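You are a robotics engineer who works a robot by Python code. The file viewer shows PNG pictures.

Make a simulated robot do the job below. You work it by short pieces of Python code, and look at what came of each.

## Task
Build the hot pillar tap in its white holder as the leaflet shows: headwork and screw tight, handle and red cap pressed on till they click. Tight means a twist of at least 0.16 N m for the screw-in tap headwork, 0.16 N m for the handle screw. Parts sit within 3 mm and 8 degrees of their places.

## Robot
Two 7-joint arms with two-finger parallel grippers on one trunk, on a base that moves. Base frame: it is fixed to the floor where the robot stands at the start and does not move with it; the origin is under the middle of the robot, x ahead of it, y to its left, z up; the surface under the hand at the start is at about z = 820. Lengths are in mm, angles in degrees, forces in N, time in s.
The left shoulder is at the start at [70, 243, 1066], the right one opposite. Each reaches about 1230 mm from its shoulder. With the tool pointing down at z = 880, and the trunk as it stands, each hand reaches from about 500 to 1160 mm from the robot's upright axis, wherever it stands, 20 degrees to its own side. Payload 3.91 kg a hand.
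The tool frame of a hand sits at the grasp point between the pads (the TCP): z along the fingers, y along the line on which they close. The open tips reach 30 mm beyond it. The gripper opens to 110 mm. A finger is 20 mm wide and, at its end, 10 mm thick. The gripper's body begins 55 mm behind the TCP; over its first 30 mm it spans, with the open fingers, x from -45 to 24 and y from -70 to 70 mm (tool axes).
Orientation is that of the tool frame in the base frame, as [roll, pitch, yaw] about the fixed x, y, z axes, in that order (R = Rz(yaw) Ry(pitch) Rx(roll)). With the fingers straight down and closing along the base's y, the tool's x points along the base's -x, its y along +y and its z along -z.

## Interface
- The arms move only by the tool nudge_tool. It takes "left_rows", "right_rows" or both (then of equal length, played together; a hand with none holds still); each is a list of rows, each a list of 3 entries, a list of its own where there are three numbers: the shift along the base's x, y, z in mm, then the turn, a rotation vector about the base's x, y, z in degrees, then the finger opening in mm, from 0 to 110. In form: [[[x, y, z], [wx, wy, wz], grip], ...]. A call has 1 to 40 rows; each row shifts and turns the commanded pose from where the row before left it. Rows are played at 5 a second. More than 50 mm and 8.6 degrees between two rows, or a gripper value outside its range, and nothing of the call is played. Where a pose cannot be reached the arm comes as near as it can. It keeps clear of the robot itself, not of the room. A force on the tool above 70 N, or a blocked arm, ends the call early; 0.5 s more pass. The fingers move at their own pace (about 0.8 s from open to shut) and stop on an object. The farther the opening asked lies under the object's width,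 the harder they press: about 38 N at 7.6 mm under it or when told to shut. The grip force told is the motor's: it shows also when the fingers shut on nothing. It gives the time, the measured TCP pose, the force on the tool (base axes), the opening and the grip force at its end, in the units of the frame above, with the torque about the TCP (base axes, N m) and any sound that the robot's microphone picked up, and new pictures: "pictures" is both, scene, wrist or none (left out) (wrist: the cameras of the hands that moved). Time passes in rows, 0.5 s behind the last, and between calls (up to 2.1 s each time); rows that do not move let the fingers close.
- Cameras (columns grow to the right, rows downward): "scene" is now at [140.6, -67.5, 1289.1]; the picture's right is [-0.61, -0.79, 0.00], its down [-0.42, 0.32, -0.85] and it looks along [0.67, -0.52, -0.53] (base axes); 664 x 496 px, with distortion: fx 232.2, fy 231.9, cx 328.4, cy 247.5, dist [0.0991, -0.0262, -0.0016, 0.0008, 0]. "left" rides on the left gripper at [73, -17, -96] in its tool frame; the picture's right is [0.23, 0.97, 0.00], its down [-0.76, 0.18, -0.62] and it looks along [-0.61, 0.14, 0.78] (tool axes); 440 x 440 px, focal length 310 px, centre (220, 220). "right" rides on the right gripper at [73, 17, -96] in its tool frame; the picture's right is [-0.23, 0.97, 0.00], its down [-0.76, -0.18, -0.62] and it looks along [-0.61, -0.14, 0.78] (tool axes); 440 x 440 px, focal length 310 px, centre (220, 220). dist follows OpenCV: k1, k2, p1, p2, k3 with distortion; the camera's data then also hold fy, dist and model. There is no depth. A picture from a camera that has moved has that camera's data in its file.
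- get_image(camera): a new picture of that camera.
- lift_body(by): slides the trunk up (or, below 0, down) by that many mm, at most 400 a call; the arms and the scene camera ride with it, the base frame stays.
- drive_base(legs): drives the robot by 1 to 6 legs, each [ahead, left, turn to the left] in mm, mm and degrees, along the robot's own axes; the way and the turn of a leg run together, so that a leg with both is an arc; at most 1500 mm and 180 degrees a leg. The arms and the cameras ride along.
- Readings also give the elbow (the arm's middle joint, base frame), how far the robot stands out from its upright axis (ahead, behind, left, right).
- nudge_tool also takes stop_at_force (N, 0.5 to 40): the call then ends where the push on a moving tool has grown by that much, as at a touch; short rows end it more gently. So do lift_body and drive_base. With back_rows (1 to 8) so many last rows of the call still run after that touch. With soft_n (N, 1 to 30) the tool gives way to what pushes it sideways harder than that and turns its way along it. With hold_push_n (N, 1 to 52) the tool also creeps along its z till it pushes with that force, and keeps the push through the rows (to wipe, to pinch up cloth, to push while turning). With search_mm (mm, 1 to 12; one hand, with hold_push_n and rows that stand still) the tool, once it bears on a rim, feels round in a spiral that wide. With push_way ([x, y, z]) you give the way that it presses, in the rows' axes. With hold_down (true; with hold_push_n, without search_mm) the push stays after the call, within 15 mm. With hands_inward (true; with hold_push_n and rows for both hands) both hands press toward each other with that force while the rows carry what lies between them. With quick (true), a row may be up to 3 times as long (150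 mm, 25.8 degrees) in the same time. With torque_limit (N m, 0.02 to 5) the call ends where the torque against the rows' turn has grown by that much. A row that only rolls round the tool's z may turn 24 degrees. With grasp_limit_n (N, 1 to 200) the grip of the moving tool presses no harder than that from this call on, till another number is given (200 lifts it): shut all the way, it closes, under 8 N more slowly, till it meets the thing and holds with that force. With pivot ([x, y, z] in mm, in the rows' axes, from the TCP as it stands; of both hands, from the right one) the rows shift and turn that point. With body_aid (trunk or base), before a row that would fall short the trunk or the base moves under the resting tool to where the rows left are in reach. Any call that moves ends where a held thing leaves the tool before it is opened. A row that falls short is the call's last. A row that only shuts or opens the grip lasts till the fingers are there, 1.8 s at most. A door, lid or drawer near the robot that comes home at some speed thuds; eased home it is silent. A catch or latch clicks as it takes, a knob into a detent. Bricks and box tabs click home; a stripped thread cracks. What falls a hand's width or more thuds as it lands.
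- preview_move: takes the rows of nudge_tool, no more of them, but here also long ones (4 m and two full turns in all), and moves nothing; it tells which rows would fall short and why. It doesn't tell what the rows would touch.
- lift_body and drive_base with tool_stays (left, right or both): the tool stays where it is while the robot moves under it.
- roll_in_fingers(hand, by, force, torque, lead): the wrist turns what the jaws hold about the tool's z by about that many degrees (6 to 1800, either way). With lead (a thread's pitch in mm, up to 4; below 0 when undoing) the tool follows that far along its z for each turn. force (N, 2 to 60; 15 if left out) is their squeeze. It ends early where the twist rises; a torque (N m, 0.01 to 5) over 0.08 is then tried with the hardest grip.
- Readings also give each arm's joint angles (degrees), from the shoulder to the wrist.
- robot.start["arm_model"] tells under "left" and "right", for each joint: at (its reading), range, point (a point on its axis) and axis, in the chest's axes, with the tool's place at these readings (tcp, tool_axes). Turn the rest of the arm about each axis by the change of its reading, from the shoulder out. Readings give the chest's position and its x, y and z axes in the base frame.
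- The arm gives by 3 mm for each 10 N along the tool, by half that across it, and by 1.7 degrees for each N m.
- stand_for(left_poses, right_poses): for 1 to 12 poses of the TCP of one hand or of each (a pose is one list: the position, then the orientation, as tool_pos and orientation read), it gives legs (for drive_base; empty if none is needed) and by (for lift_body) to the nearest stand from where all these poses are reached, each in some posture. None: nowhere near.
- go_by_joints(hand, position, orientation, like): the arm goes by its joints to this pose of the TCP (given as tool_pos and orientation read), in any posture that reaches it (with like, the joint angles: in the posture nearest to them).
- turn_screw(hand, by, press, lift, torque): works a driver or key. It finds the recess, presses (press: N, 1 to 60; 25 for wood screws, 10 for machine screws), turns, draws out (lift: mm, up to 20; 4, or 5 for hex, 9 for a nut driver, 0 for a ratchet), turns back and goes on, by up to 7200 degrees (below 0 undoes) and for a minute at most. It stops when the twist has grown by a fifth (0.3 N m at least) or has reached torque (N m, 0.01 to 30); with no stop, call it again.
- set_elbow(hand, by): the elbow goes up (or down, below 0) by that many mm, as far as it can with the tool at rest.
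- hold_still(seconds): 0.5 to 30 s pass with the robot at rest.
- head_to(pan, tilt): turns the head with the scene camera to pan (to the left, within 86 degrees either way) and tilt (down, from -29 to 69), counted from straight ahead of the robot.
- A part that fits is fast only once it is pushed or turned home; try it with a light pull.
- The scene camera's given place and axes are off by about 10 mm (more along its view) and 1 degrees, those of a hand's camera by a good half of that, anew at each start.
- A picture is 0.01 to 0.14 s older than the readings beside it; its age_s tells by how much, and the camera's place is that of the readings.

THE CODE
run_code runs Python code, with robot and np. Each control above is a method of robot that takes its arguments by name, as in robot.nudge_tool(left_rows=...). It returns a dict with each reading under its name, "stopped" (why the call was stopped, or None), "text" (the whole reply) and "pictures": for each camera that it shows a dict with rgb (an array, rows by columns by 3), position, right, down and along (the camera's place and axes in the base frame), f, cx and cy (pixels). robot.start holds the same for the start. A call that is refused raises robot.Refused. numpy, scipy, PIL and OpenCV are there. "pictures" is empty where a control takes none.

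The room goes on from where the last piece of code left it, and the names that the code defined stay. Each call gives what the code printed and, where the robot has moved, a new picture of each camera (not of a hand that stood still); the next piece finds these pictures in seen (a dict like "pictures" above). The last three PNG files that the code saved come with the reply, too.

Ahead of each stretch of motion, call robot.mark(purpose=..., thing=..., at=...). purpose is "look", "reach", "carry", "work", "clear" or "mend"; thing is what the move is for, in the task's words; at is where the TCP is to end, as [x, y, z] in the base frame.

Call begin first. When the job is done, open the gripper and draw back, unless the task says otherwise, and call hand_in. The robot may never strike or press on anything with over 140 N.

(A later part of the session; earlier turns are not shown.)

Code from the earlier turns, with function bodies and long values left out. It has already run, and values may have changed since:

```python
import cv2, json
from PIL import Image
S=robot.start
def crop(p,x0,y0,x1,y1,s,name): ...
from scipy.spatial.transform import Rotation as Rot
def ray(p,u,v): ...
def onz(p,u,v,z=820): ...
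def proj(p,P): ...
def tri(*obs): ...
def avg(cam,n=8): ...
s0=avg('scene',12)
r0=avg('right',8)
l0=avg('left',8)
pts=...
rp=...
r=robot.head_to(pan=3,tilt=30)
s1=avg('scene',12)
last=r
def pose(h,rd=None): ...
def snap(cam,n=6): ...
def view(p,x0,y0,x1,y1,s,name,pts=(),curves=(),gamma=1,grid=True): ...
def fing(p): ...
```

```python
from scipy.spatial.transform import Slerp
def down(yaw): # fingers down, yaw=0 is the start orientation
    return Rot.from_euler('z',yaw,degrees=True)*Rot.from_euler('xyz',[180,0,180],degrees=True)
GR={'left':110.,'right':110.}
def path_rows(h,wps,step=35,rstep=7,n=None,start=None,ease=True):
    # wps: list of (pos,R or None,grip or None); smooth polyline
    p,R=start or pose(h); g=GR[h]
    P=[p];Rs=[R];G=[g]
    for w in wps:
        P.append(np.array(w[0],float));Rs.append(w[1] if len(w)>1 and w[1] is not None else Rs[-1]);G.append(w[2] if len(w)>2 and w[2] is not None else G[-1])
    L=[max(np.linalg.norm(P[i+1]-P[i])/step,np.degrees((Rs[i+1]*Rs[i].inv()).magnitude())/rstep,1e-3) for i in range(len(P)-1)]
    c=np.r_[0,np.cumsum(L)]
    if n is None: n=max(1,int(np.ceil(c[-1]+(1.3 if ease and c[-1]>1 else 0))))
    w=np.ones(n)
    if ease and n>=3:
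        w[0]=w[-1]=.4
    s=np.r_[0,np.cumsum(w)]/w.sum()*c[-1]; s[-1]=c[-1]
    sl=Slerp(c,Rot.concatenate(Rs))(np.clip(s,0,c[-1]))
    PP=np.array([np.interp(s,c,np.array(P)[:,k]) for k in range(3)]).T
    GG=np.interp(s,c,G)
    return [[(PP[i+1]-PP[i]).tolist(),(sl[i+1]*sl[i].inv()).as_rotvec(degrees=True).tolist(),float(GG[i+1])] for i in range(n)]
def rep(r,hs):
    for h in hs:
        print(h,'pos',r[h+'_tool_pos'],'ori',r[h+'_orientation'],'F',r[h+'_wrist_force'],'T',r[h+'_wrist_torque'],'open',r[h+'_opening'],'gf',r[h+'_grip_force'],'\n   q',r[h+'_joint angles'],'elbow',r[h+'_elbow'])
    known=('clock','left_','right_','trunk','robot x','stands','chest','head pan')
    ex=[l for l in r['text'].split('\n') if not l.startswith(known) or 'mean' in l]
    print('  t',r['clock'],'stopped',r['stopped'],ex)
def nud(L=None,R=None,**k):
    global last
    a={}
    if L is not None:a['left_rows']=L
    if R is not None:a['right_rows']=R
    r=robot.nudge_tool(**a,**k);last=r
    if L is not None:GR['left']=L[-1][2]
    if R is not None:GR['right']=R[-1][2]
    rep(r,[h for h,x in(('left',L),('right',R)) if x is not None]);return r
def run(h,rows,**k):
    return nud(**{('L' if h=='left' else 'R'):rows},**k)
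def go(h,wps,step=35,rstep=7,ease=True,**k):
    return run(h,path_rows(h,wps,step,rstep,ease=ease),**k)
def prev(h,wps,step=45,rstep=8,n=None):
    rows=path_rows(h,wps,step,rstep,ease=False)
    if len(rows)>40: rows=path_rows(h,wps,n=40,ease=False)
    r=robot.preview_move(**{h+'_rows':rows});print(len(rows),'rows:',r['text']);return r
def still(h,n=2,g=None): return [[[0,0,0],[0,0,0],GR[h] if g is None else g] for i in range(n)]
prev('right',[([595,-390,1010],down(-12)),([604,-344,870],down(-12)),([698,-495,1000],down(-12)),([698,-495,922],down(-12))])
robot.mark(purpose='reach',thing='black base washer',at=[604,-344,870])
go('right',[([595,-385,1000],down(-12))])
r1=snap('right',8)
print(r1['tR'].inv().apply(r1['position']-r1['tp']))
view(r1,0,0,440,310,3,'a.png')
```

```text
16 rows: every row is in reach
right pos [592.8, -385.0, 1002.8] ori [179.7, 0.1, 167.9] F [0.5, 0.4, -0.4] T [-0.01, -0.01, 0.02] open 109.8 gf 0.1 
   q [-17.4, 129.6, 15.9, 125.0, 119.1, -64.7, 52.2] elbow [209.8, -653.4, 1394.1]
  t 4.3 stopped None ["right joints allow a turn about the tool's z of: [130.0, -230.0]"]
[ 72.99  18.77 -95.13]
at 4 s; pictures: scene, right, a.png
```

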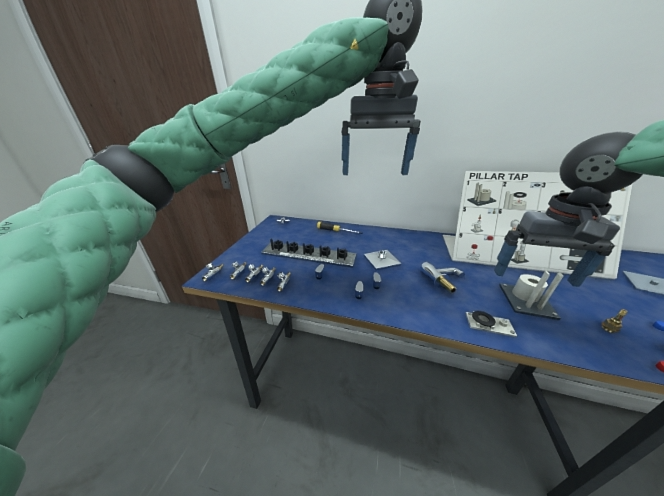

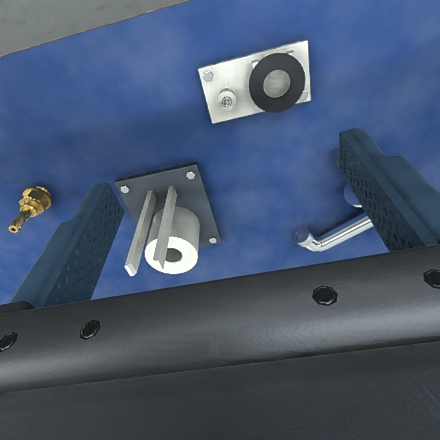

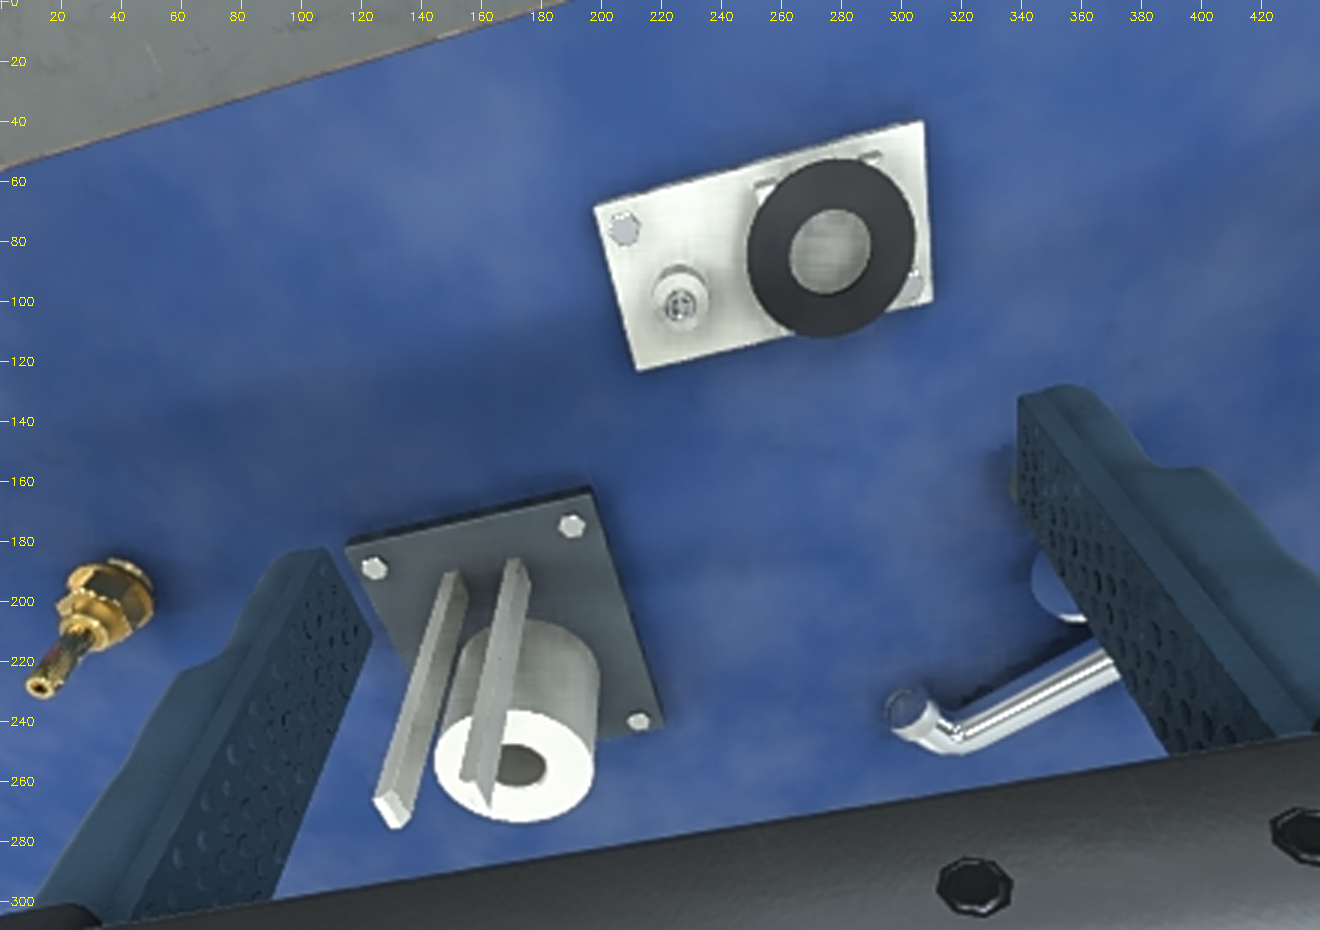

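```python
np.set_printoptions(precision=3,suppress=True,linewidth=170)
print(r1['position'],r1['along'],seen['right']['position'],seen['right']['along'])
for i in range(3):
    g=robot.get_image(camera='right');print(g['pictures']['right']['position'],g['pictures']['right']['along'],g['taken'])
last=robot.hold_still(seconds=0.5);rep(last,['right','left'])
print(last['chest position'],last['robot x, y, heading'])
r1=snap('right',8)
print(r1['position'],r1['tR'].inv().apply(r1['position']-r1['tp']),[r1['tR'].inv().apply(r1[k]).round(4).tolist() for k in('right','down','along')])
l1=snap('left',2)
print(l1['position'],l1['tR'].inv().apply(l1['position']-l1['tp']))
view(r1,190,30,320,130,9,'a.png')
view(r1,105,150,235,285,8,'b.png')
view(r0,245,70,420,220,7,'c.png')
```

```text
[ 525.1 -351.8 1097.9] [ 0.566 -0.264 -0.781] [ 525.1 -351.8 1097.9] [ 0.566 -0.264 -0.781]
[ 525.1 -351.8 1097.9] [ 0.566 -0.264 -0.781] 
[ 525.1 -351.8 1097.9] [ 0.566 -0.264 -0.781] 
[ 525.1 -351.8 1097.9] [ 0.566 -0.264 -0.781] 
right pos [593.0, -385.1, 1002.8] ori [179.8, 0.1, 167.9] F [0.5, -0.4, 0.8] T [0.01, -0.01, 0.01] open 109.8 gf 0.1 
   q [-17.4, 129.6, 15.9, 124.9, 119.1, -64.7, 52.2] elbow [209.8, -653.4, 1394.1]
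left pos [687.7, -60.6, 1190.4] ori [179.9, -0.1, -179.9] F [-0.5, 0.7, -0.6] T [-0.02, 0.03, -0.02] open 109.8 gf 0.1 
   q [99.3, 18.5, -65.9, 96.6, -77.4, 115.3, -97.3] elbow [584.7, 380.4, 1165.7]
  t 4.8 stopped None ['left_mean force: [-0.45, 0.2, -0.06]', 'right_mean force: [-0.27, 0.19, 0.01]']
[9.5, -3.1, 1066.0] [-3.2, 0.1, 0.0]
[ 525.3 -351.9 1097.8] [ 72.989  18.603 -95.063] [[-0.2258, 0.9742, 0.0021], [-0.7618, -0.1752, -0.6237], [-0.6072, -0.1425, 0.7817]]
[ 614.1  -78.2 1285. ] [ 73.796 -17.307 -94.502]
at 5 s; pictures: scene, a.png, b.png, c.png
```

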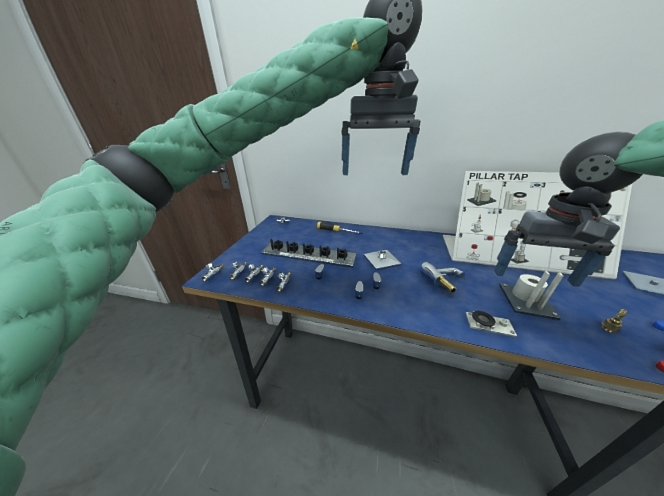

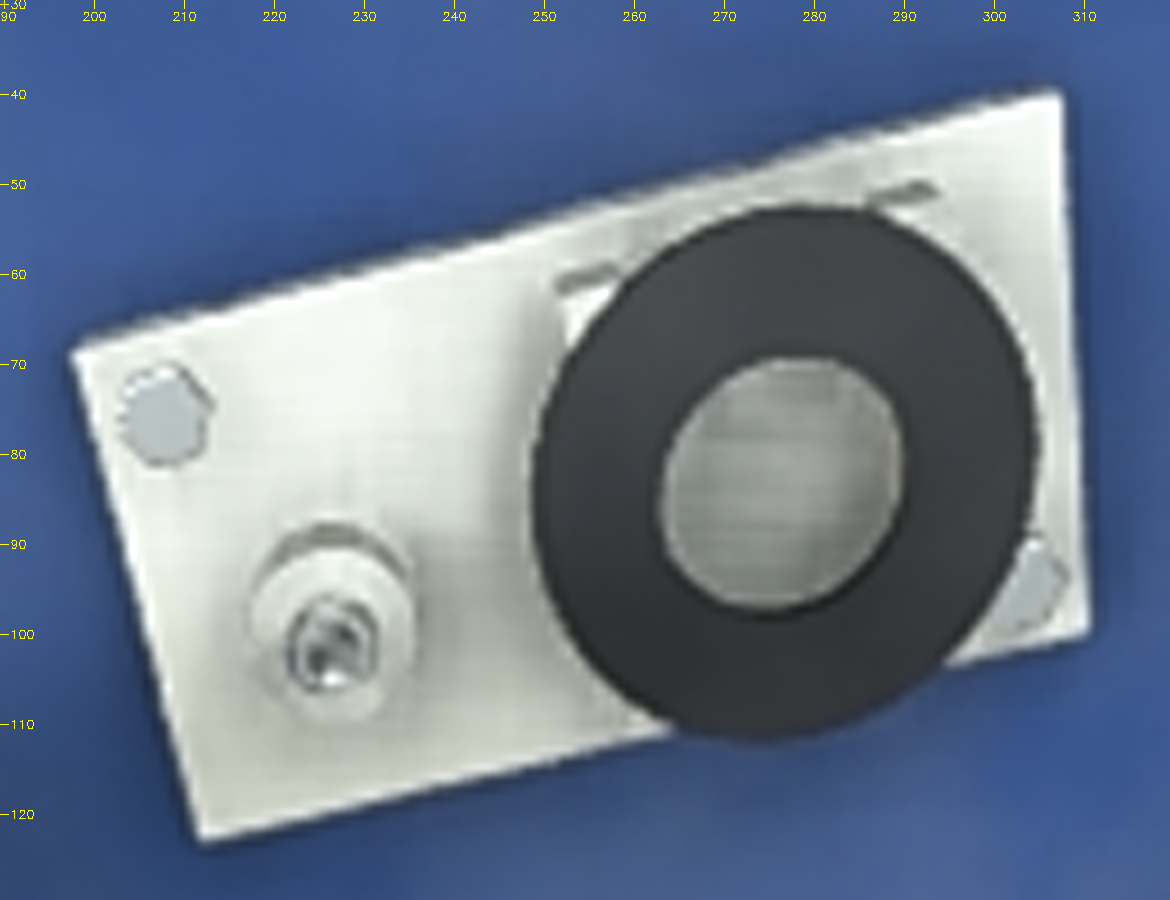

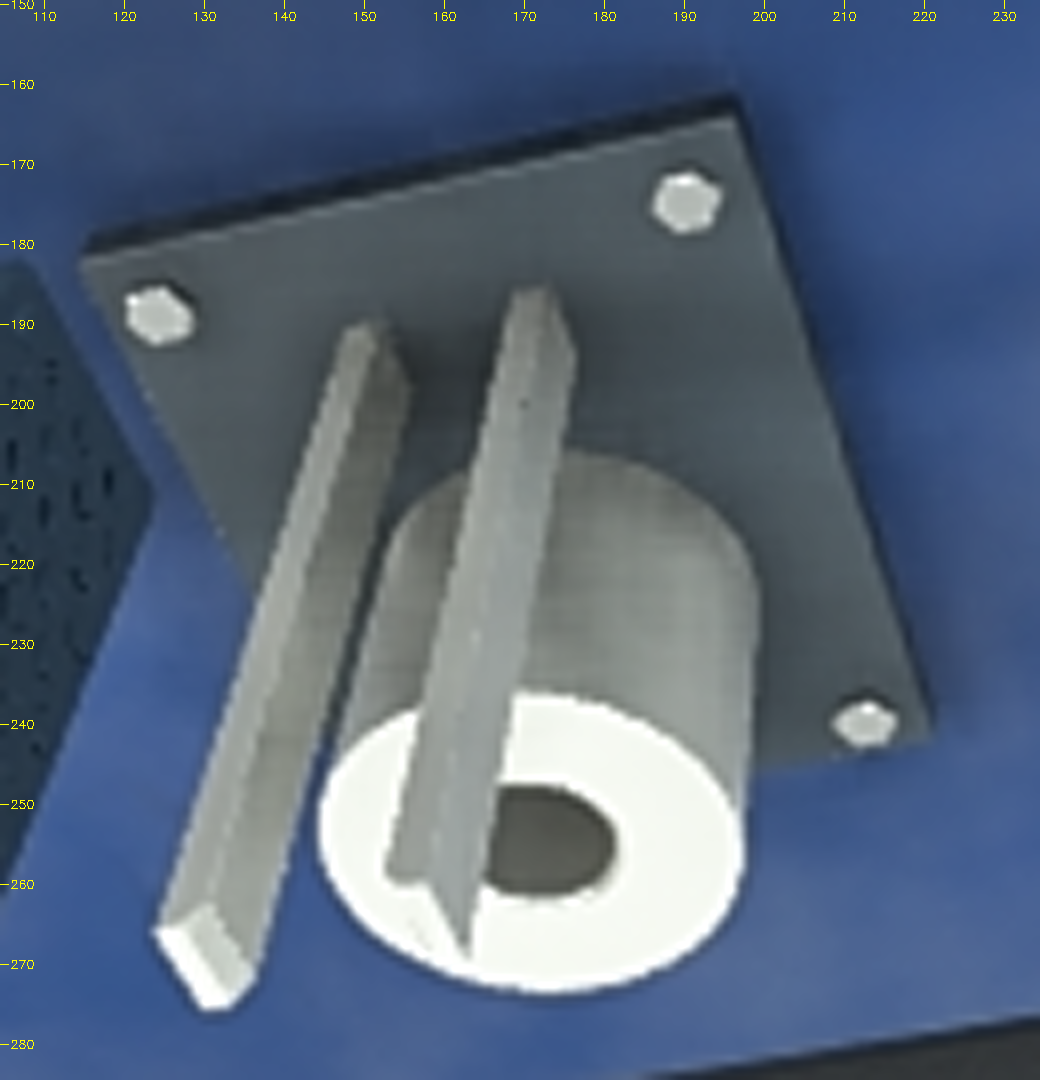

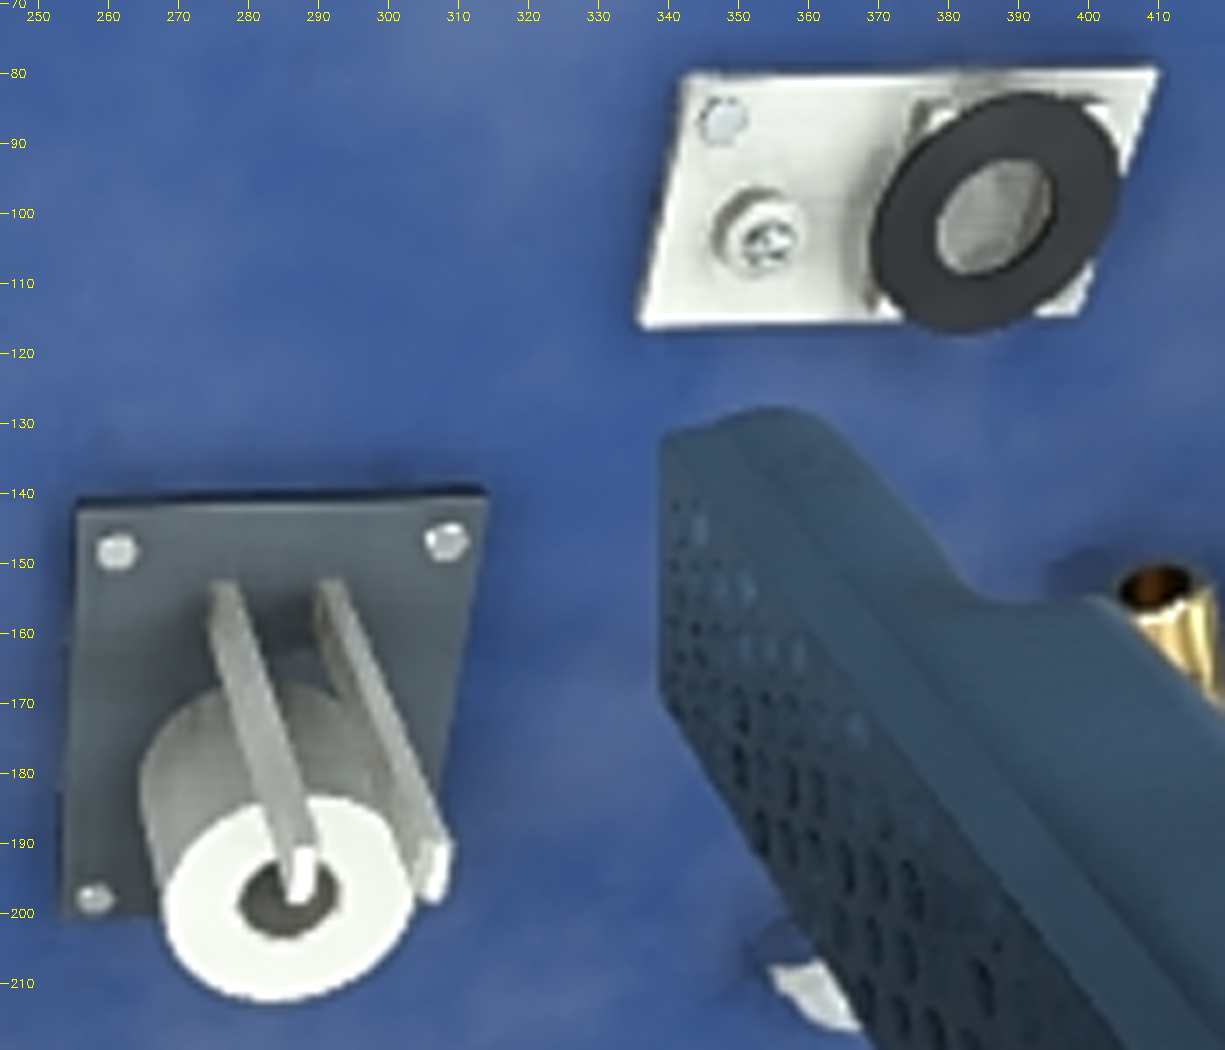

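```python
from scipy.optimize import least_squares
from scipy.ndimage import map_coordinates,gaussian_filter
np.set_printoptions(precision=2,suppress=True,linewidth=170)
def ortho(M):
    u,s,v=np.linalg.svd(M);return u@v
MOUNT={'right':(np.array([73,17,-96.]),ortho(np.array([[-0.2275,0.9738,0],[-0.761,-0.1778,-0.624],[-0.6077,-0.142,0.7814]]).T)),
       'left':(np.array([73,-17,-96.]),ortho(np.array([[0.2275,0.9738,0],[-0.761,0.1778,-0.624],[-0.6077,0.142,0.7814]]).T))}
CAL={'right':np.zeros(6),'left':np.zeros(6),'scene':np.zeros(6)}
def rawM(p):
    q=p.get('raw',p);return np.array(q['position'],float),ortho(np.array([q['right'],q['down'],q['along']]).T)
def ctool(p):
    o,M=rawM(p);t,Mm=MOUNT[p['cam']];R=M@Mm.T
    return o-R@t,Rot.from_matrix(R)
def cal(p,c=None):
    c=CAL[p['cam']] if c is None else c
    o,M=rawM(p);q=dict(p);q['raw']=p.get('raw',{k:p[k] for k in('position','right','down','along')})
    q['position']=o+M@c[:3];M2=M@Rot.from_rotvec(c[3:],degrees=True).as_matrix()
    q['right'],q['down'],q['along']=M2.T
    return q
def px(x0,y0,s): return lambda X,Y:(x0+(X+.5)/s-.5,y0+(Y+.5)/s-.5)
IM={'r0':r0,'r1':r1,'l0':l0,'s0':s0,'s1':s1}
OBS=[]
def add(im,f,**k):
    for n,(X,Y) in k.items(): OBS.append((im,n,np.array(f(X,Y) if f else (X,Y),float)))
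add('r1',px(190,30,9),A=(72,352),B=(1061,92),C=(201,843),D=(1090,632),bolt=(165,420),screw=(332,648))
add('r0',px(245,70,7),A=(685,74),B=(1159,68),C=(638,328),D=(1078,315),bolt=(723,121),screw=(770,245),b1=(117,552),b2=(446,541),b4=(95,898),h1=(78,511),h2=(489,497),pr=(301,875),pl=(441,872))
add('r1',px(105,150,8),b1=(159,316),b2=(686,202),b3=(866,723),h1=(80,260),h2=(738,115),pr=(193,970),pl=(428,925))
add('r1',None,ht=(13,228.7));add('r0',None,ht=(196.4,159))
FOBS=[('right',109.8,1,1,(338.8,132)),('right',109.8,-1,1,(338.7,169)),('right',109.8,1,-1,(108,182.3)),('right',109.8,-1,-1,(123.5,211.5)),
      ('left',109.8,1,-1,(103,132.3)),('left',109.8,-1,-1,(103,168.5)),('left',109.8,1,1,(332,181.7)),('left',109.8,-1,1,(316.3,211))]
PT={}
def BA(usetcp=False,verbose=True):
    names=sorted({n for i,n,u in OBS if sum(m==n for _,m,_ in OBS)>1})
    cams=['right','left','scene'];ims=sorted({i for i,n,u in OBS})
    x0=np.r_[np.concatenate([CAL[c] for c in cams]),[9.5,.5,30],np.zeros(6*len(ims)),np.concatenate([tri(*[(cal(IM[i]),*u) for i,m,u in OBS if m==n])[0] for n in names])]
    def res(x):
        C={c:x[6*k:6*k+6] for k,c in enumerate(cams)};w,d,e=x[18:21]
        E=x[21:21+6*len(ims)].reshape(-1,6)
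        P=dict(zip(names,x[21+6*len(ims):].reshape(-1,3)))
        Q={i:cal(IM[i],C[IM[i]['cam']]+E[k]) for k,i in enumerate(ims)}
        o=[(proj(Q[i],P[n])-u)/.4 for i,n,u in OBS if n in P]
        for c,op,sx,sy,u in FOBS:
            t,M=MOUNT[c];q=cal(dict(cam=c,position=t,right=M[:,0],down=M[:,1],along=M[:,2],f=310,cx=220,cy=220),C[c])
            o.append((proj(q,[sx*w,sy*(op/2-d),e])-u)/.6)
        o+=[C['right']/[3,3,3,.5,.5,.5],C['left']/[3,3,3,.5,.5,.5],C['scene']/[7,7,12,1,1,1],[(w-9.5)/1,(d-0)/1,(e-30)/.7],(E/[.3,.3,.3,.05,.05,.05]).ravel()]
        return np.concatenate(o)
    s=least_squares(res,x0,loss='soft_l1',f_scale=2)
    for k,c in enumerate(cams):CAL[c]=s.x[6*k:6*k+6]
    PT.update(dict(zip(names,s.x[21+6*len(ims):].reshape(-1,3))))
    cov=np.sqrt(np.diag(np.linalg.inv(s.jac.T@s.jac)))
    print('cost',s.cost,'n',len(s.fun),len(s.x),CAL,'fing',s.x[18:21],'sd',cov[:12])
    if verbose:
        for k,i in enumerate(ims):print(i,s.x[21+6*k:27+6*k])
        for k,n in enumerate(names):print(n,PT[n],cov[21+6*len(ims)+3*k:][:3],[(i,(proj(cal(IM[i]),PT[n])-u).round(1).tolist()) for i,m,u in OBS if m==n])
BA()
print(ctool(r0)[0],ctool(r1)[0],ctool(r1)[1].as_euler('xyz',degrees=True),ctool(l0)[0])
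```

```text
cost 4.123784112945259 n 101 72 {'right': array([-0.37,  0.61, -1.  , -0.08, -0.13,  0.2 ]), 'left': array([ 0.25,  1.06, -2.17, -0.04,  0.05, -0.18]), 'scene': array([-0., -0., -0.,  0.,  0., -0.])} fing [ 9.11  1.04 30.19] sd [0.64 0.72 1.85 0.22 0.21 0.13 1.28 1.23 1.86 0.44 0.43 0.17]
r0 [-0.    0.01  0.01 -0.   -0.    0.  ]
r1 [-0.   -0.01 -0.01 -0.    0.   -0.  ]
A [ 574.44 -395.87  816.43] [1.2  0.93 2.78] [('r1', [-0.0, -0.3]), ('r0', [-0.1, 0.6])]
B [ 593.34 -307.03  817.3 ] [1.38 1.   3.87] [('r1', [0.0, 0.1]), ('r0', [0.0, -0.1])]
C [ 621.31 -405.54  818.6 ] [1.32 0.99 2.82] [('r1', [0.0, 0.1]), ('r0', [-0.0, -0.2])]
D [ 639.83 -317.12  818.35] [1.68 0.97 3.82] [('r1', [0.0, 0.1]), ('r0', [-0.0, -0.1])]
b1 [ 642.92 -518.22  825.36] [1.33 1.28 2.31] [('r0', [-0.0, -0.1]), ('r1', [0.0, 0.0])]
b2 [ 657.88 -448.05  824.27] [1.39 1.14 2.61] [('r0', [0.0, 0.2]), ('r1', [-0.0, -0.1])]
bolt [ 582.61 -390.1   821.49] [1.2  0.91 2.8 ] [('r1', [-0.0, -0.0]), ('r0', [-0.0, 0.0])]
h1 [ 633.26 -524.87  821.18] [1.33 1.29 2.3 ] [('r0', [-0.0, -0.2]), ('r1', [0.0, 0.1])]
h2 [ 651.77 -437.57  820.02] [1.39 1.11 2.68] [('r0', [0.0, 0.1]), ('r1', [-0.0, -0.1])]
ht [ 612.59 -609.35  875.58] [1.28 1.22 1.96] [('r1', [0.0, 0.1]), ('r0', [-0.0, -0.2])]
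pl [ 666.94 -473.    931.07] [1.19 0.92 1.94] [('r0', [-0.0, -0.1]), ('r1', [0.0, 0.0])]
pr [ 662.51 -497.98  930.65] [1.17 0.97 1.9 ] [('r0', [0.1, 0.3]), ('r1', [-0.1, -0.2])]
screw [ 605.37 -383.65  830.85] [1.26 0.89 2.87] [('r1', [0.0, -0.0]), ('r0', [-0.0, 0.0])]
[ 497.35 -547.68 1166.08] [ 593.28 -383.58 1001.84] [179.91   0.05 168.  ] [ 686.61  -60.87 1188.88]
at 5 s; pictures: none, as the robot has not moved
```

```python
def circ(c,r,n=60,ax=(0,0,1),a0=0,a1=360):
    ax=np.array(ax,float);ax/=np.linalg.norm(ax)
    e1=np.array([1.,0,0]) if abs(ax[0])<.9 else np.array([0,1.,0]);e1-=ax*(e1@ax);e1/=np.linalg.norm(e1);e2=np.cross(ax,e1)
    t=np.radians(np.linspace(a0,a1,n,endpoint=False))
    return np.array(c)+r*(np.outer(np.cos(t),e1)+np.outer(np.sin(t),e2))
def pj(p,Ps): return np.array([proj(p,P) for P in Ps])
def edges(p,c,r,sign=0,w=4,n=60,ax=(0,0,1),arc=(0,360),thr=6,ch=None):
    im=p['rgb'].astype(float)
    a=pj(p,circ(c,r,n,ax,*arc));t=pj(p,circ(c,r,n,ax,arc[0]+.5,arc[1]+.5))-a;o=pj(p,circ(c,r+.2,n,ax,*arc))-a
    nr=np.c_[t[:,1],-t[:,0]];nr/=np.linalg.norm(nr,axis=1)[:,None];nr*=np.sign((nr*o).sum(1))[:,None]
    s=np.arange(-w,w+.01,.25);out=[]
    for q,m in zip(a,nr):
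        X=q[0]+s*m[0];Y=q[1]+s*m[1]
        if X.min()<0 or Y.min()<0 or X.max()>im.shape[1]-1 or Y.max()>im.shape[0]-1: continue
        pr=np.array([map_coordinates(im[:,:,k],[Y,X],order=1) for k in range(3)])
        g=np.gradient(gaussian_filter(pr,(0,2.5),mode='nearest'),axis=1)*4
        g=np.linalg.norm(g,axis=0)/1.73 if sign==0 else sign*(g.mean(0) if ch is None else np.array(ch)@g)
        i=g.argmax()
        if g[i]>thr and 0<i<len(s)-1:
            dd=(g[i-1]-g[i+1])/(2*(g[i-1]-2*g[i]+g[i+1]))
            out.append(q+m*(s[i]+dd*.25))
    return np.array(out)
def fitcirc(ps,c,r,sign=0,fixz=False,fixr=False,w=4,arcs=None,thr=6,ch=None):
    c=np.array(c,float)
    for it,ww in enumerate((w,max(2,w/2),2)):
        E=[edges(p,c,r,sign,ww,arc=arcs[k] if arcs else (0,360),thr=thr,ch=ch) for k,p in enumerate(ps)]
        R=[(np.array(p['position']),np.array([ray(p,*e)[1] for e in EE])) for p,EE in zip(ps,E) if len(EE)]
        z0,r0_=c[2],r
        def f(x):
            o=[]
            for O,D in R:
                t=(x[2]-O[2])/D[:,2];Q=O+D*t[:,None]
                o.append((np.linalg.norm(Q[:,:2]-x[:2],axis=1)-x[3])/t*310)
            o.append([(x[2]-z0)*(100 if fixz else .01),(x[3]-r0_)*(100 if fixr else .01)])
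            return np.concatenate(o)
        s=least_squares(f,np.r_[c,r],loss='soft_l1' if it==0 else 'cauchy',f_scale=.4);c=s.x[:3];r=s.x[3]
    print('circle',c,'r %.2f'%r,'n',[len(e) for e in E],'med %.2f'%np.median(abs(s.fun)))
    return c,r
R0,R1=cal(r0),cal(r1)
c=tri((R0,386.7,100),(R1,276.5,82.5))[0];print(c)
W,wr=fitcirc([R0,R1],c,23,1)
Wi,wri=fitcirc([R0,R1],c,11,-1)
c=tri((R0,285.7,197.8),(R1,171,254.7))[0];print(c)
H,hr=fitcirc([R0,R1],c,27,-1)
Hi,hri=fitcirc([R0,R1],H,11,1)
view(R1,130,30,320,290,4,'a.png',curves=[pj(R1,circ(*a)) for a in((W,wr),(Wi,wri),(H,hr),(Hi,hri))])
for a,b in(('A','B'),('C','D'),('b1','b2'),('h1','h2'),('pr','pl')):
    d=PT[b]-PT[a];print(a,b,np.degrees(np.arctan2(d[1],d[0]))-90,np.linalg.norm(d))
f=px(190,30,9)
for q in((560,297),(615,287),(875,212),(938,200)): print(onz(R1,*f(*q),W[2]-1)-W)
```

```text
[ 609.87 -340.25  828.71]
circle [ 610.75 -340.54  828.62] r 23.32 n [60, 60] med 0.20
circle [ 610.55 -340.6   828.56] r 10.86 n [60, 60] med 0.17
[ 709.86 -495.49  871.19]
circle [ 710.12 -495.57  872.31] r 27.19 n [58, 56] med 0.09
circle [ 710.21 -495.37  870.99] r 10.61 n [53, 44] med 0.14
A B -12.00942802084792 90.83074453978904
C D -11.826455245618888 90.32986705753895
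b1 b2 -12.0387347757338 71.75470924926645
h1 h2 -11.972881899067602 89.25216317219656
pr pl -10.066853366544265 25.372878456650596
[-23.46 -12.53  -1.  ]
[-22.12  -7.84  -1.  ]
[-17.96  14.75  -1.  ]
[-16.5   19.99  -1.  ]
at 5 s; pictures: a.png
```

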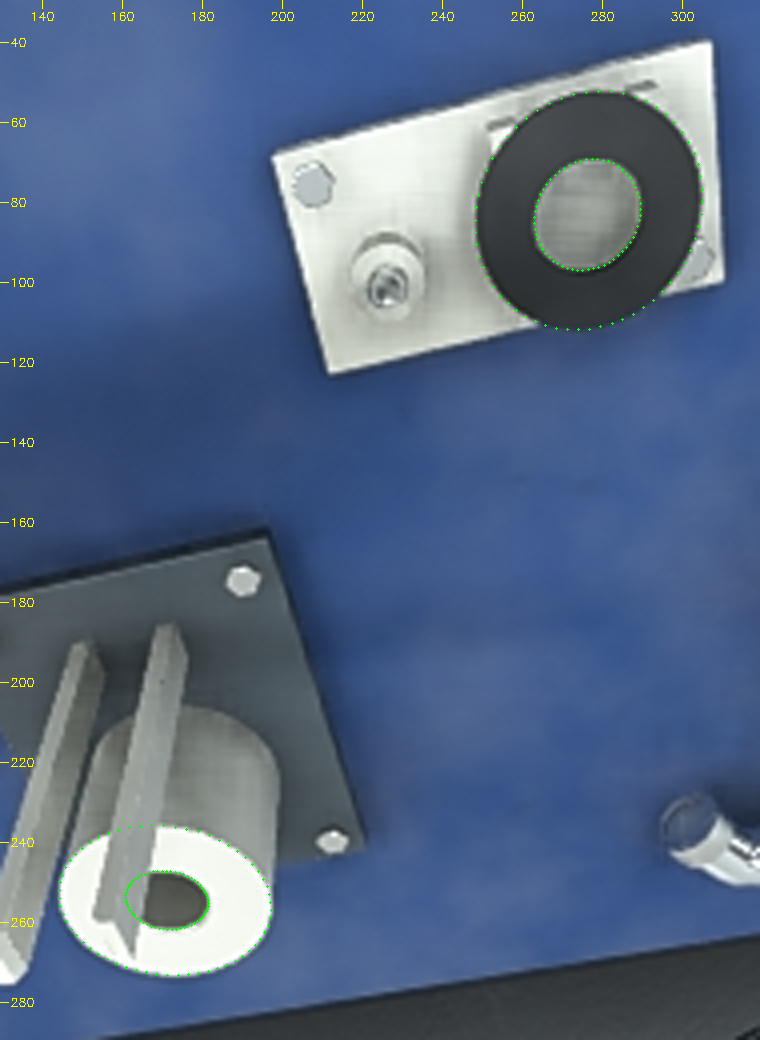

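```python
def cpose(h):
    p=robot.get_image(camera=h)['pictures'][h];p['cam']=h;return ctool(p)
def pose(h,rd=None):
    if rd is None: return cpose(h)
    return np.array(rd[h+'_tool_pos'],float),Rot.from_euler('xyz',rd[h+'_orientation'],degrees=True)
def shot(name,cam,n=6):
    p=snap(cam,n);IM[name]=p
    if cam!='scene':print(name,'tcp',p['tp'],p['tR'].as_euler('xyz',degrees=True))
    return cal(p)
go('right',[([610.7,-340.5,878],down(-12),52)])
R2=shot('r2','right')
view(R2,40,0,400,310,3,'a.png',curves=[pj(R2,circ(*a)) for a in((W,wr),(Wi,wri))],pts=[proj(R2,PT[k]) for k in PT])
```

```text
right pos [612.1, -341.8, 881.3] ori [179.9, 0.1, 168.0] F [0.2, 0.3, -0.1] T [-0.03, -0.01, -0.03] open 52.0 gf 0.1 
   q [-33.8, 133.1, 19.8, 126.0, 109.1, -53.5, 62.2] elbow [309.5, -628.7, 1364.1]
  t 6.5 stopped None ["right joints allow a turn about the tool's z of: [120.0, -240.0]"]
r2 tcp [ 610.57 -341.24  878.71] [179.95  -0.06 167.96]
at 6 s; pictures: scene, right, a.png
```

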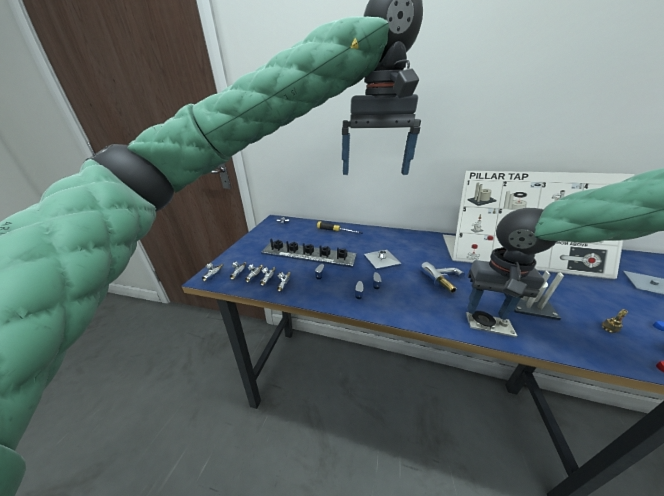

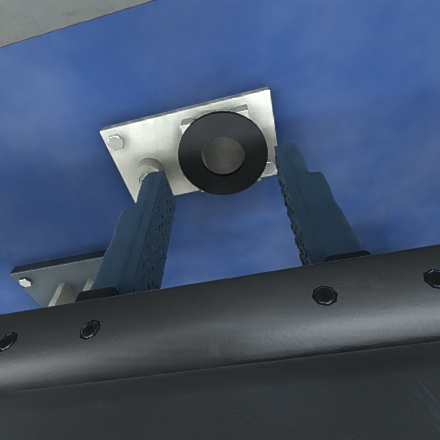

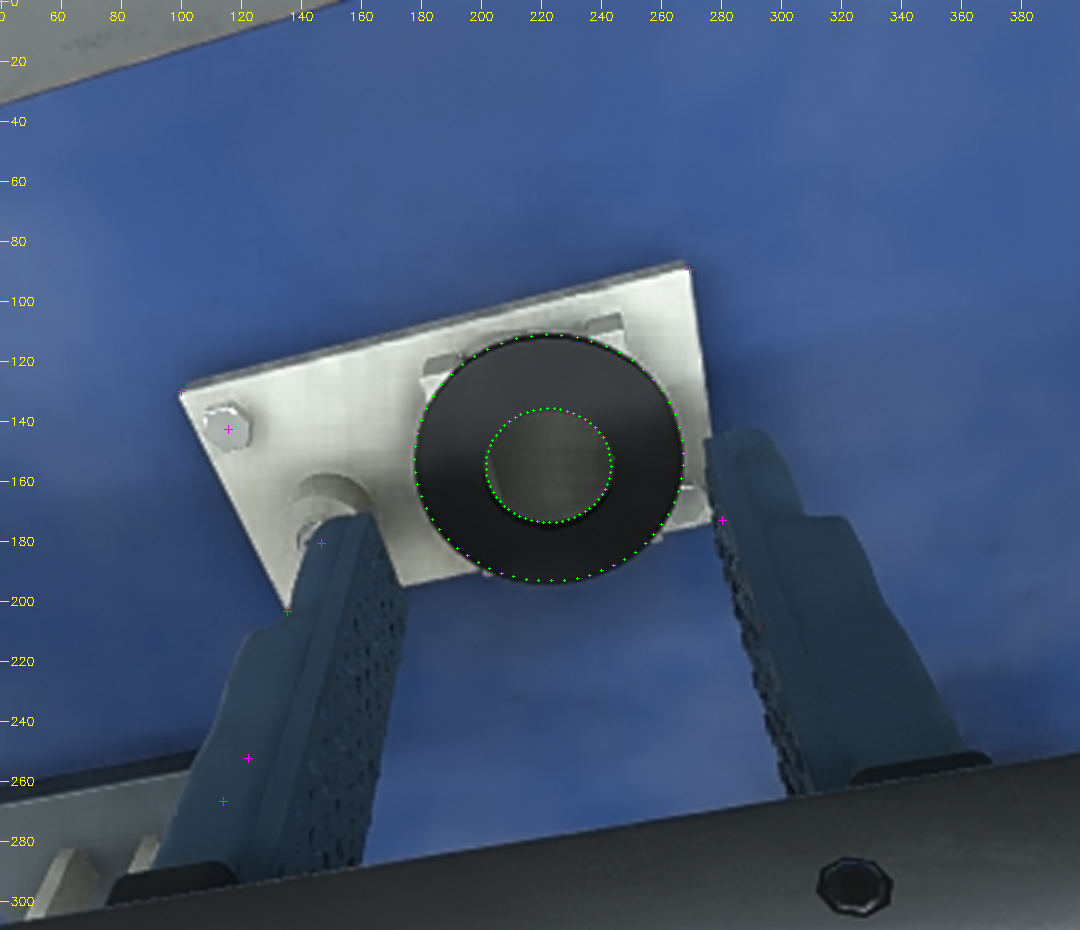

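```python
view(R2,90,80,200,215,9,'a.png',gamma=.8)
view(R2,220,80,320,200,9,'b.png',gamma=.6)
view(R2,0,250,80,310,10,'c.png',gamma=.8)
```

```text
at 6 s; pictures: a.png, b.png, c.png
```

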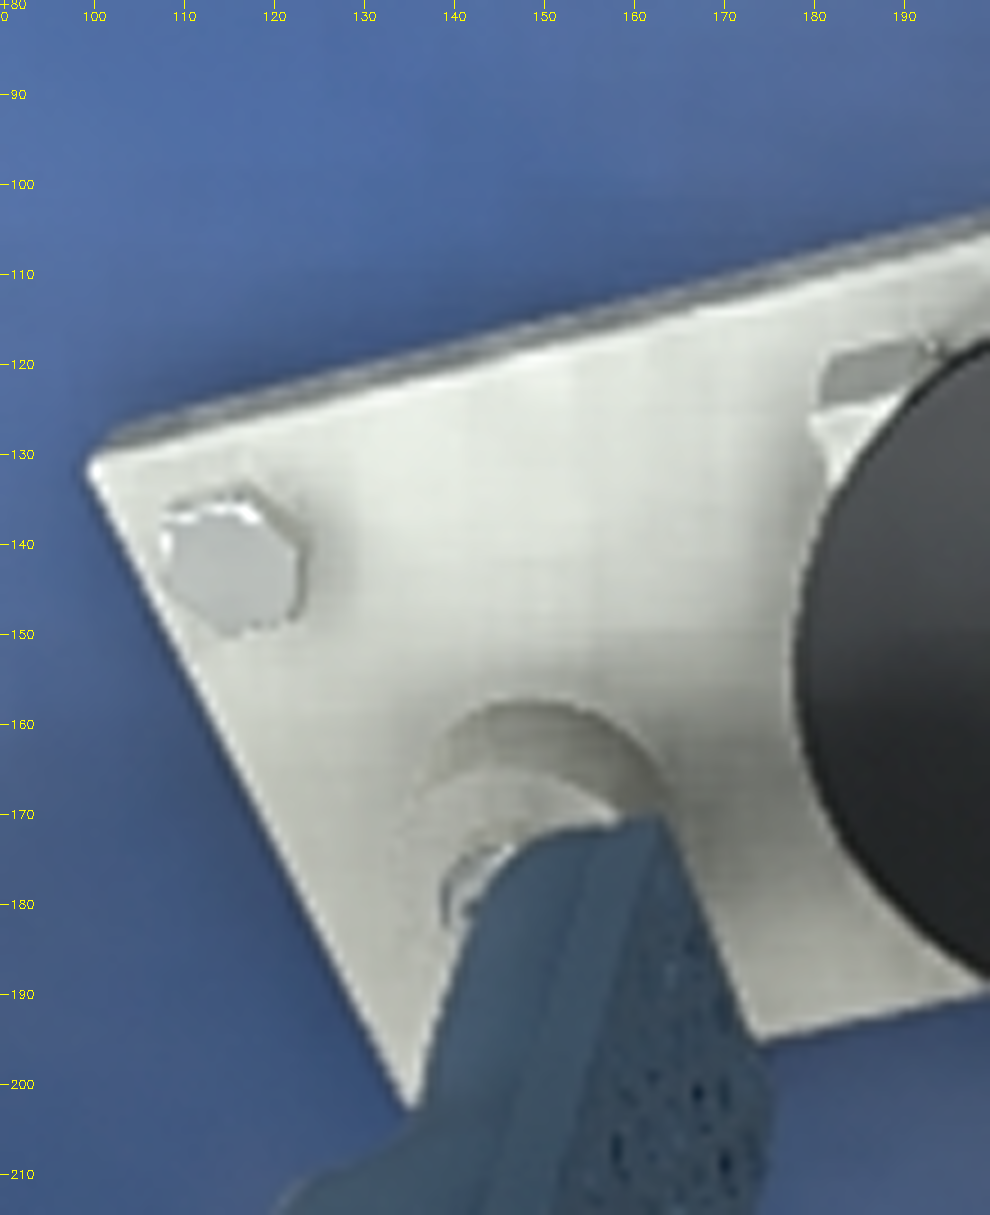

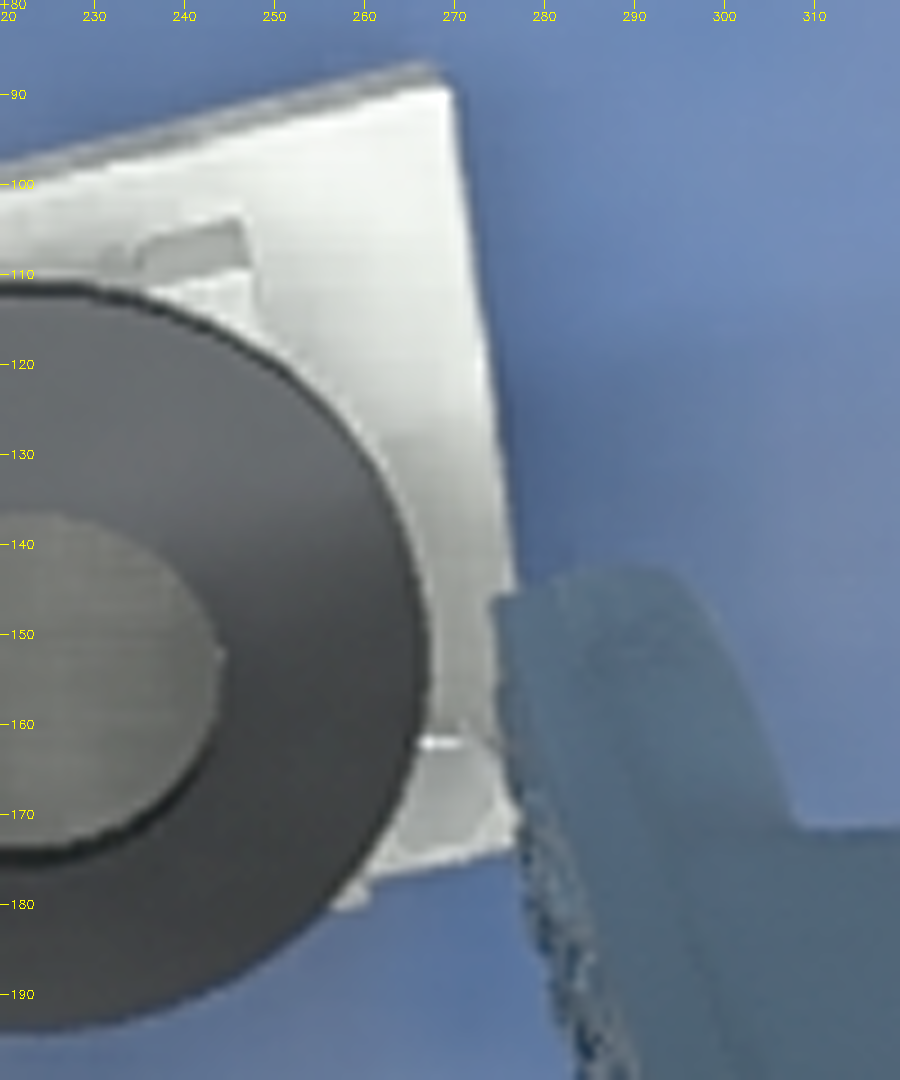

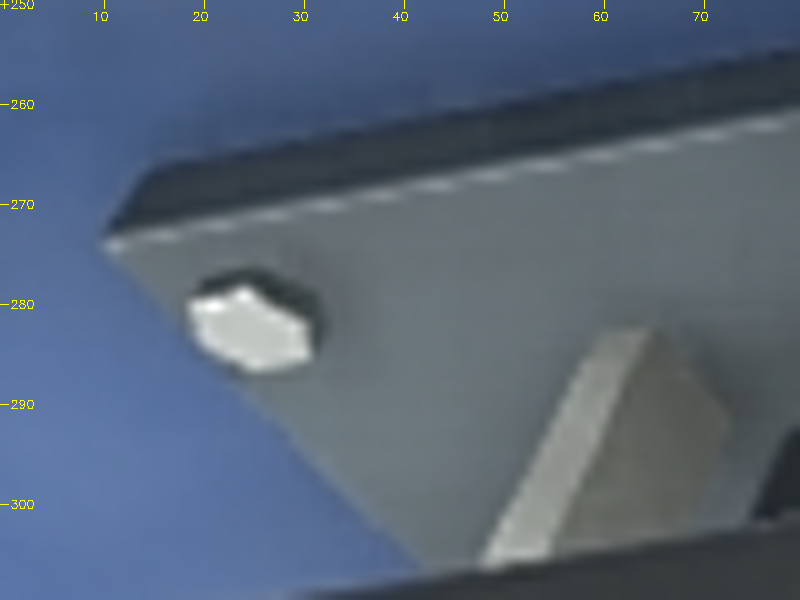

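```python
add('r2',px(90,80,9),A=(87,461),bolt=(230,569),C=(411,1111))
add('r2',px(220,80,9),B=(451,87))
add('r2',px(0,250,10),h1=(100,245),b1=(252,330))
f=px(90,80,9);g=px(220,80,9)
FOBS+=[('right',52,1,-1,f(661,814)),('right',52,-1,-1,f(776,1090)),('right',52,1,1,g(493,595))]
BA()
R0,R1,R2=cal(r0),cal(r1),cal(IM['r2'])
W,wr=fitcirc([R0,R1,R2],W,23,1)
Wi,wri=fitcirc([R0,R1,R2],W,11,-1)
H,hr=fitcirc([R0,R1],H,27,-1)
Hi,hri=fitcirc([R0,R1],H,11,1)
```

```text
cost 9.13526559671175 n 125 78 {'right': array([-0.66,  1.01, -4.67, -0.11, -0.05,  0.2 ]), 'left': array([ 0.21,  1.46, -5.98, -0.04,  0.07, -0.17]), 'scene': array([ 0.,  0.,  0.,  0., -0., -0.])} fing [ 9.36 -0.44 30.44] sd [0.51 0.62 1.24 0.15 0.17 0.12 1.31 1.26 1.16 0.44 0.43 0.17]
r0 [ 0.01  0.01  0.01 -0.   -0.    0.01]
r1 [-0.05 -0.   -0.02  0.   -0.   -0.  ]
r2 [ 0.03 -0.01  0.01 -0.    0.   -0.  ]
A [ 572.76 -395.12  820.49] [0.7  0.74 1.75] [('r1', [-0.2, -0.1]), ('r0', [0.1, 0.8]), ('r2', [0.1, -0.1])]
B [ 591.72 -306.11  820.37] [1.06 0.45 2.96] [('r1', [0.1, 0.0]), ('r0', [-0.0, -0.1]), ('r2', [0.0, -0.0])]
C [ 619.68 -404.71  821.59] [0.85 0.79 1.72] [('r1', [-0.0, 0.0]), ('r0', [-0.1, -0.3]), ('r2', [0.1, 0.1])]
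D [ 638.01 -316.33  821.91] [1.37 0.71 3.02] [('r1', [-0.1, 0.1]), ('r0', [-0.0, -0.1])]
b1 [ 641.66 -517.62  827.66] [0.85 1.03 1.43] [('r0', [-0.2, -0.1]), ('r1', [0.1, -0.1]), ('r2', [0.1, 0.1])]
b2 [ 656.28 -447.19  827.5 ] [1.09 0.94 2.04] [('r0', [0.0, 0.2]), ('r1', [-0.1, -0.1])]
bolt [ 580.8  -389.33  825.13] [0.73 0.72 1.77] [('r1', [-0.2, -0.1]), ('r0', [0.1, 0.1]), ('r2', [0.1, 0.0])]
h1 [ 631.54 -523.9   824.85] [0.84 1.03 1.42] [('r0', [0.1, -0.2]), ('r1', [-0.2, 0.2]), ('r2', [0.1, -0.0])]
h2 [ 650.16 -436.71  823.26] [1.08 0.92 2.1 ] [('r0', [0.0, 0.1]), ('r1', [-0.1, -0.1])]
ht [ 611.12 -608.66  878.54] [0.94 1.04 1.52] [('r1', [-0.1, 0.1]), ('r0', [-0.0, -0.1])]
pl [ 665.31 -472.24  934.22] [0.93 0.78 1.46] [('r0', [-0.0, -0.1]), ('r1', [-0.1, 0.0])]
pr [ 660.9  -497.24  933.77] [0.9  0.82 1.43] [('r0', [0.1, 0.3]), ('r1', [-0.2, -0.1])]
screw [ 603.67 -382.84  834.17] [0.93 0.69 2.26] [('r1', [-0.1, -0.0]), ('r0', [0.0, 0.1])]
circle [ 608.83 -339.81  832.79] r 23.38 n [60, 60, 60] med 0.24
circle [ 608.84 -339.76  831.89] r 10.85 n [60, 60, 48] med 0.18
circle [ 708.68 -494.73  875.37] r 27.21 n [58, 56] med 0.09
circle [ 708.75 -494.52  874.07] r 10.62 n [53, 44] med 0.14
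at 6 s; pictures: none, as the robot has not moved
```

```python
rows=path_rows('right',[([608.8,-339.6,860],down(-12),52)],step=12)
run('right',rows,stop_at_force=6)
print(pose('right')[0])
```

```text
right pos [610.5, -340.6, 864.9] ori [179.9, 0.1, 168.0] F [-0.1, 0.3, -0.4] T [0.0, -0.02, 0.02] open 52.0 gf 0.1 
   q [-35.2, 133.5, 19.5, 126.1, 107.8, -52.2, 63.2] elbow [315.4, -624.1, 1359.4]
  t 7.9 stopped stopped in row 3 (right hand): the force on the tool changed by as much as was asked; the commanded pose now lies on the row's line, as far along as the tool got ["right joints allow a turn about the tool's z of: [110.0, -240.0]", "stopped in row 3 (right hand): the force on the tool changed by as much as was asked; the commanded pose now lies on the row's line, as far along as the tool got"]
[ 610.02 -340.12  864.3 ]
at 8 s; pictures: scene, right
```

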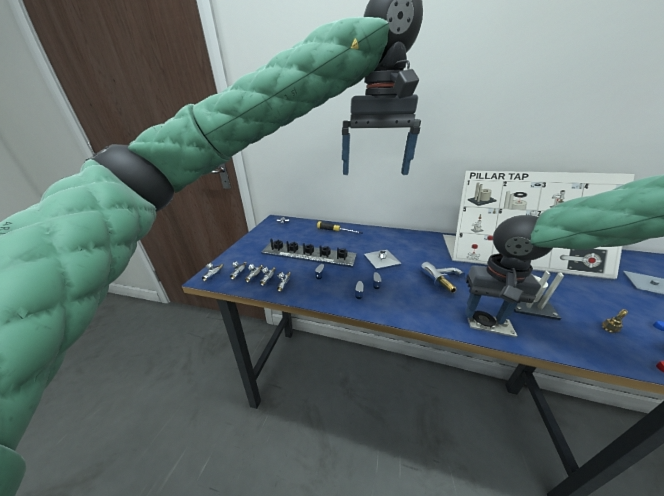

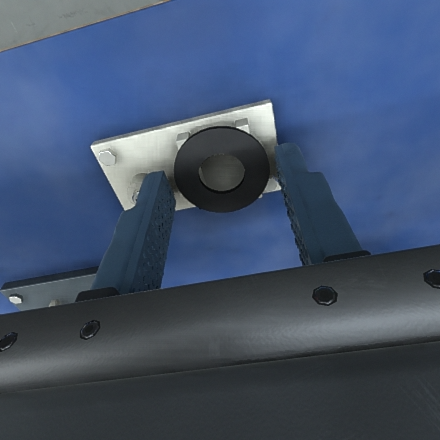

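```python
R3=shot('r3','right')
W3=fitcirc([R1,R2,R3],W,23,1)
W3=fitcirc([R3],W,23,1,fixz=True)
view(R3,80,90,320,240,5,'a.png',curves=[pj(R3,circ(*a)) for a in((W,wr),(Wi,wri))]+fing(R3),pts=[proj(R3,PT[k]) for k in PT],gamma=.7)
```

```text
r3 tcp [ 610.02 -340.12  864.3 ] [-179.92   -0.02  168.  ]
circle [ 608.31 -339.62  834.35] r 23.17 n [60, 60, 60] med 0.26
circle [ 609.4  -340.11  832.79] r 23.59 n [60] med 0.42
at 8 s; pictures: a.png
```

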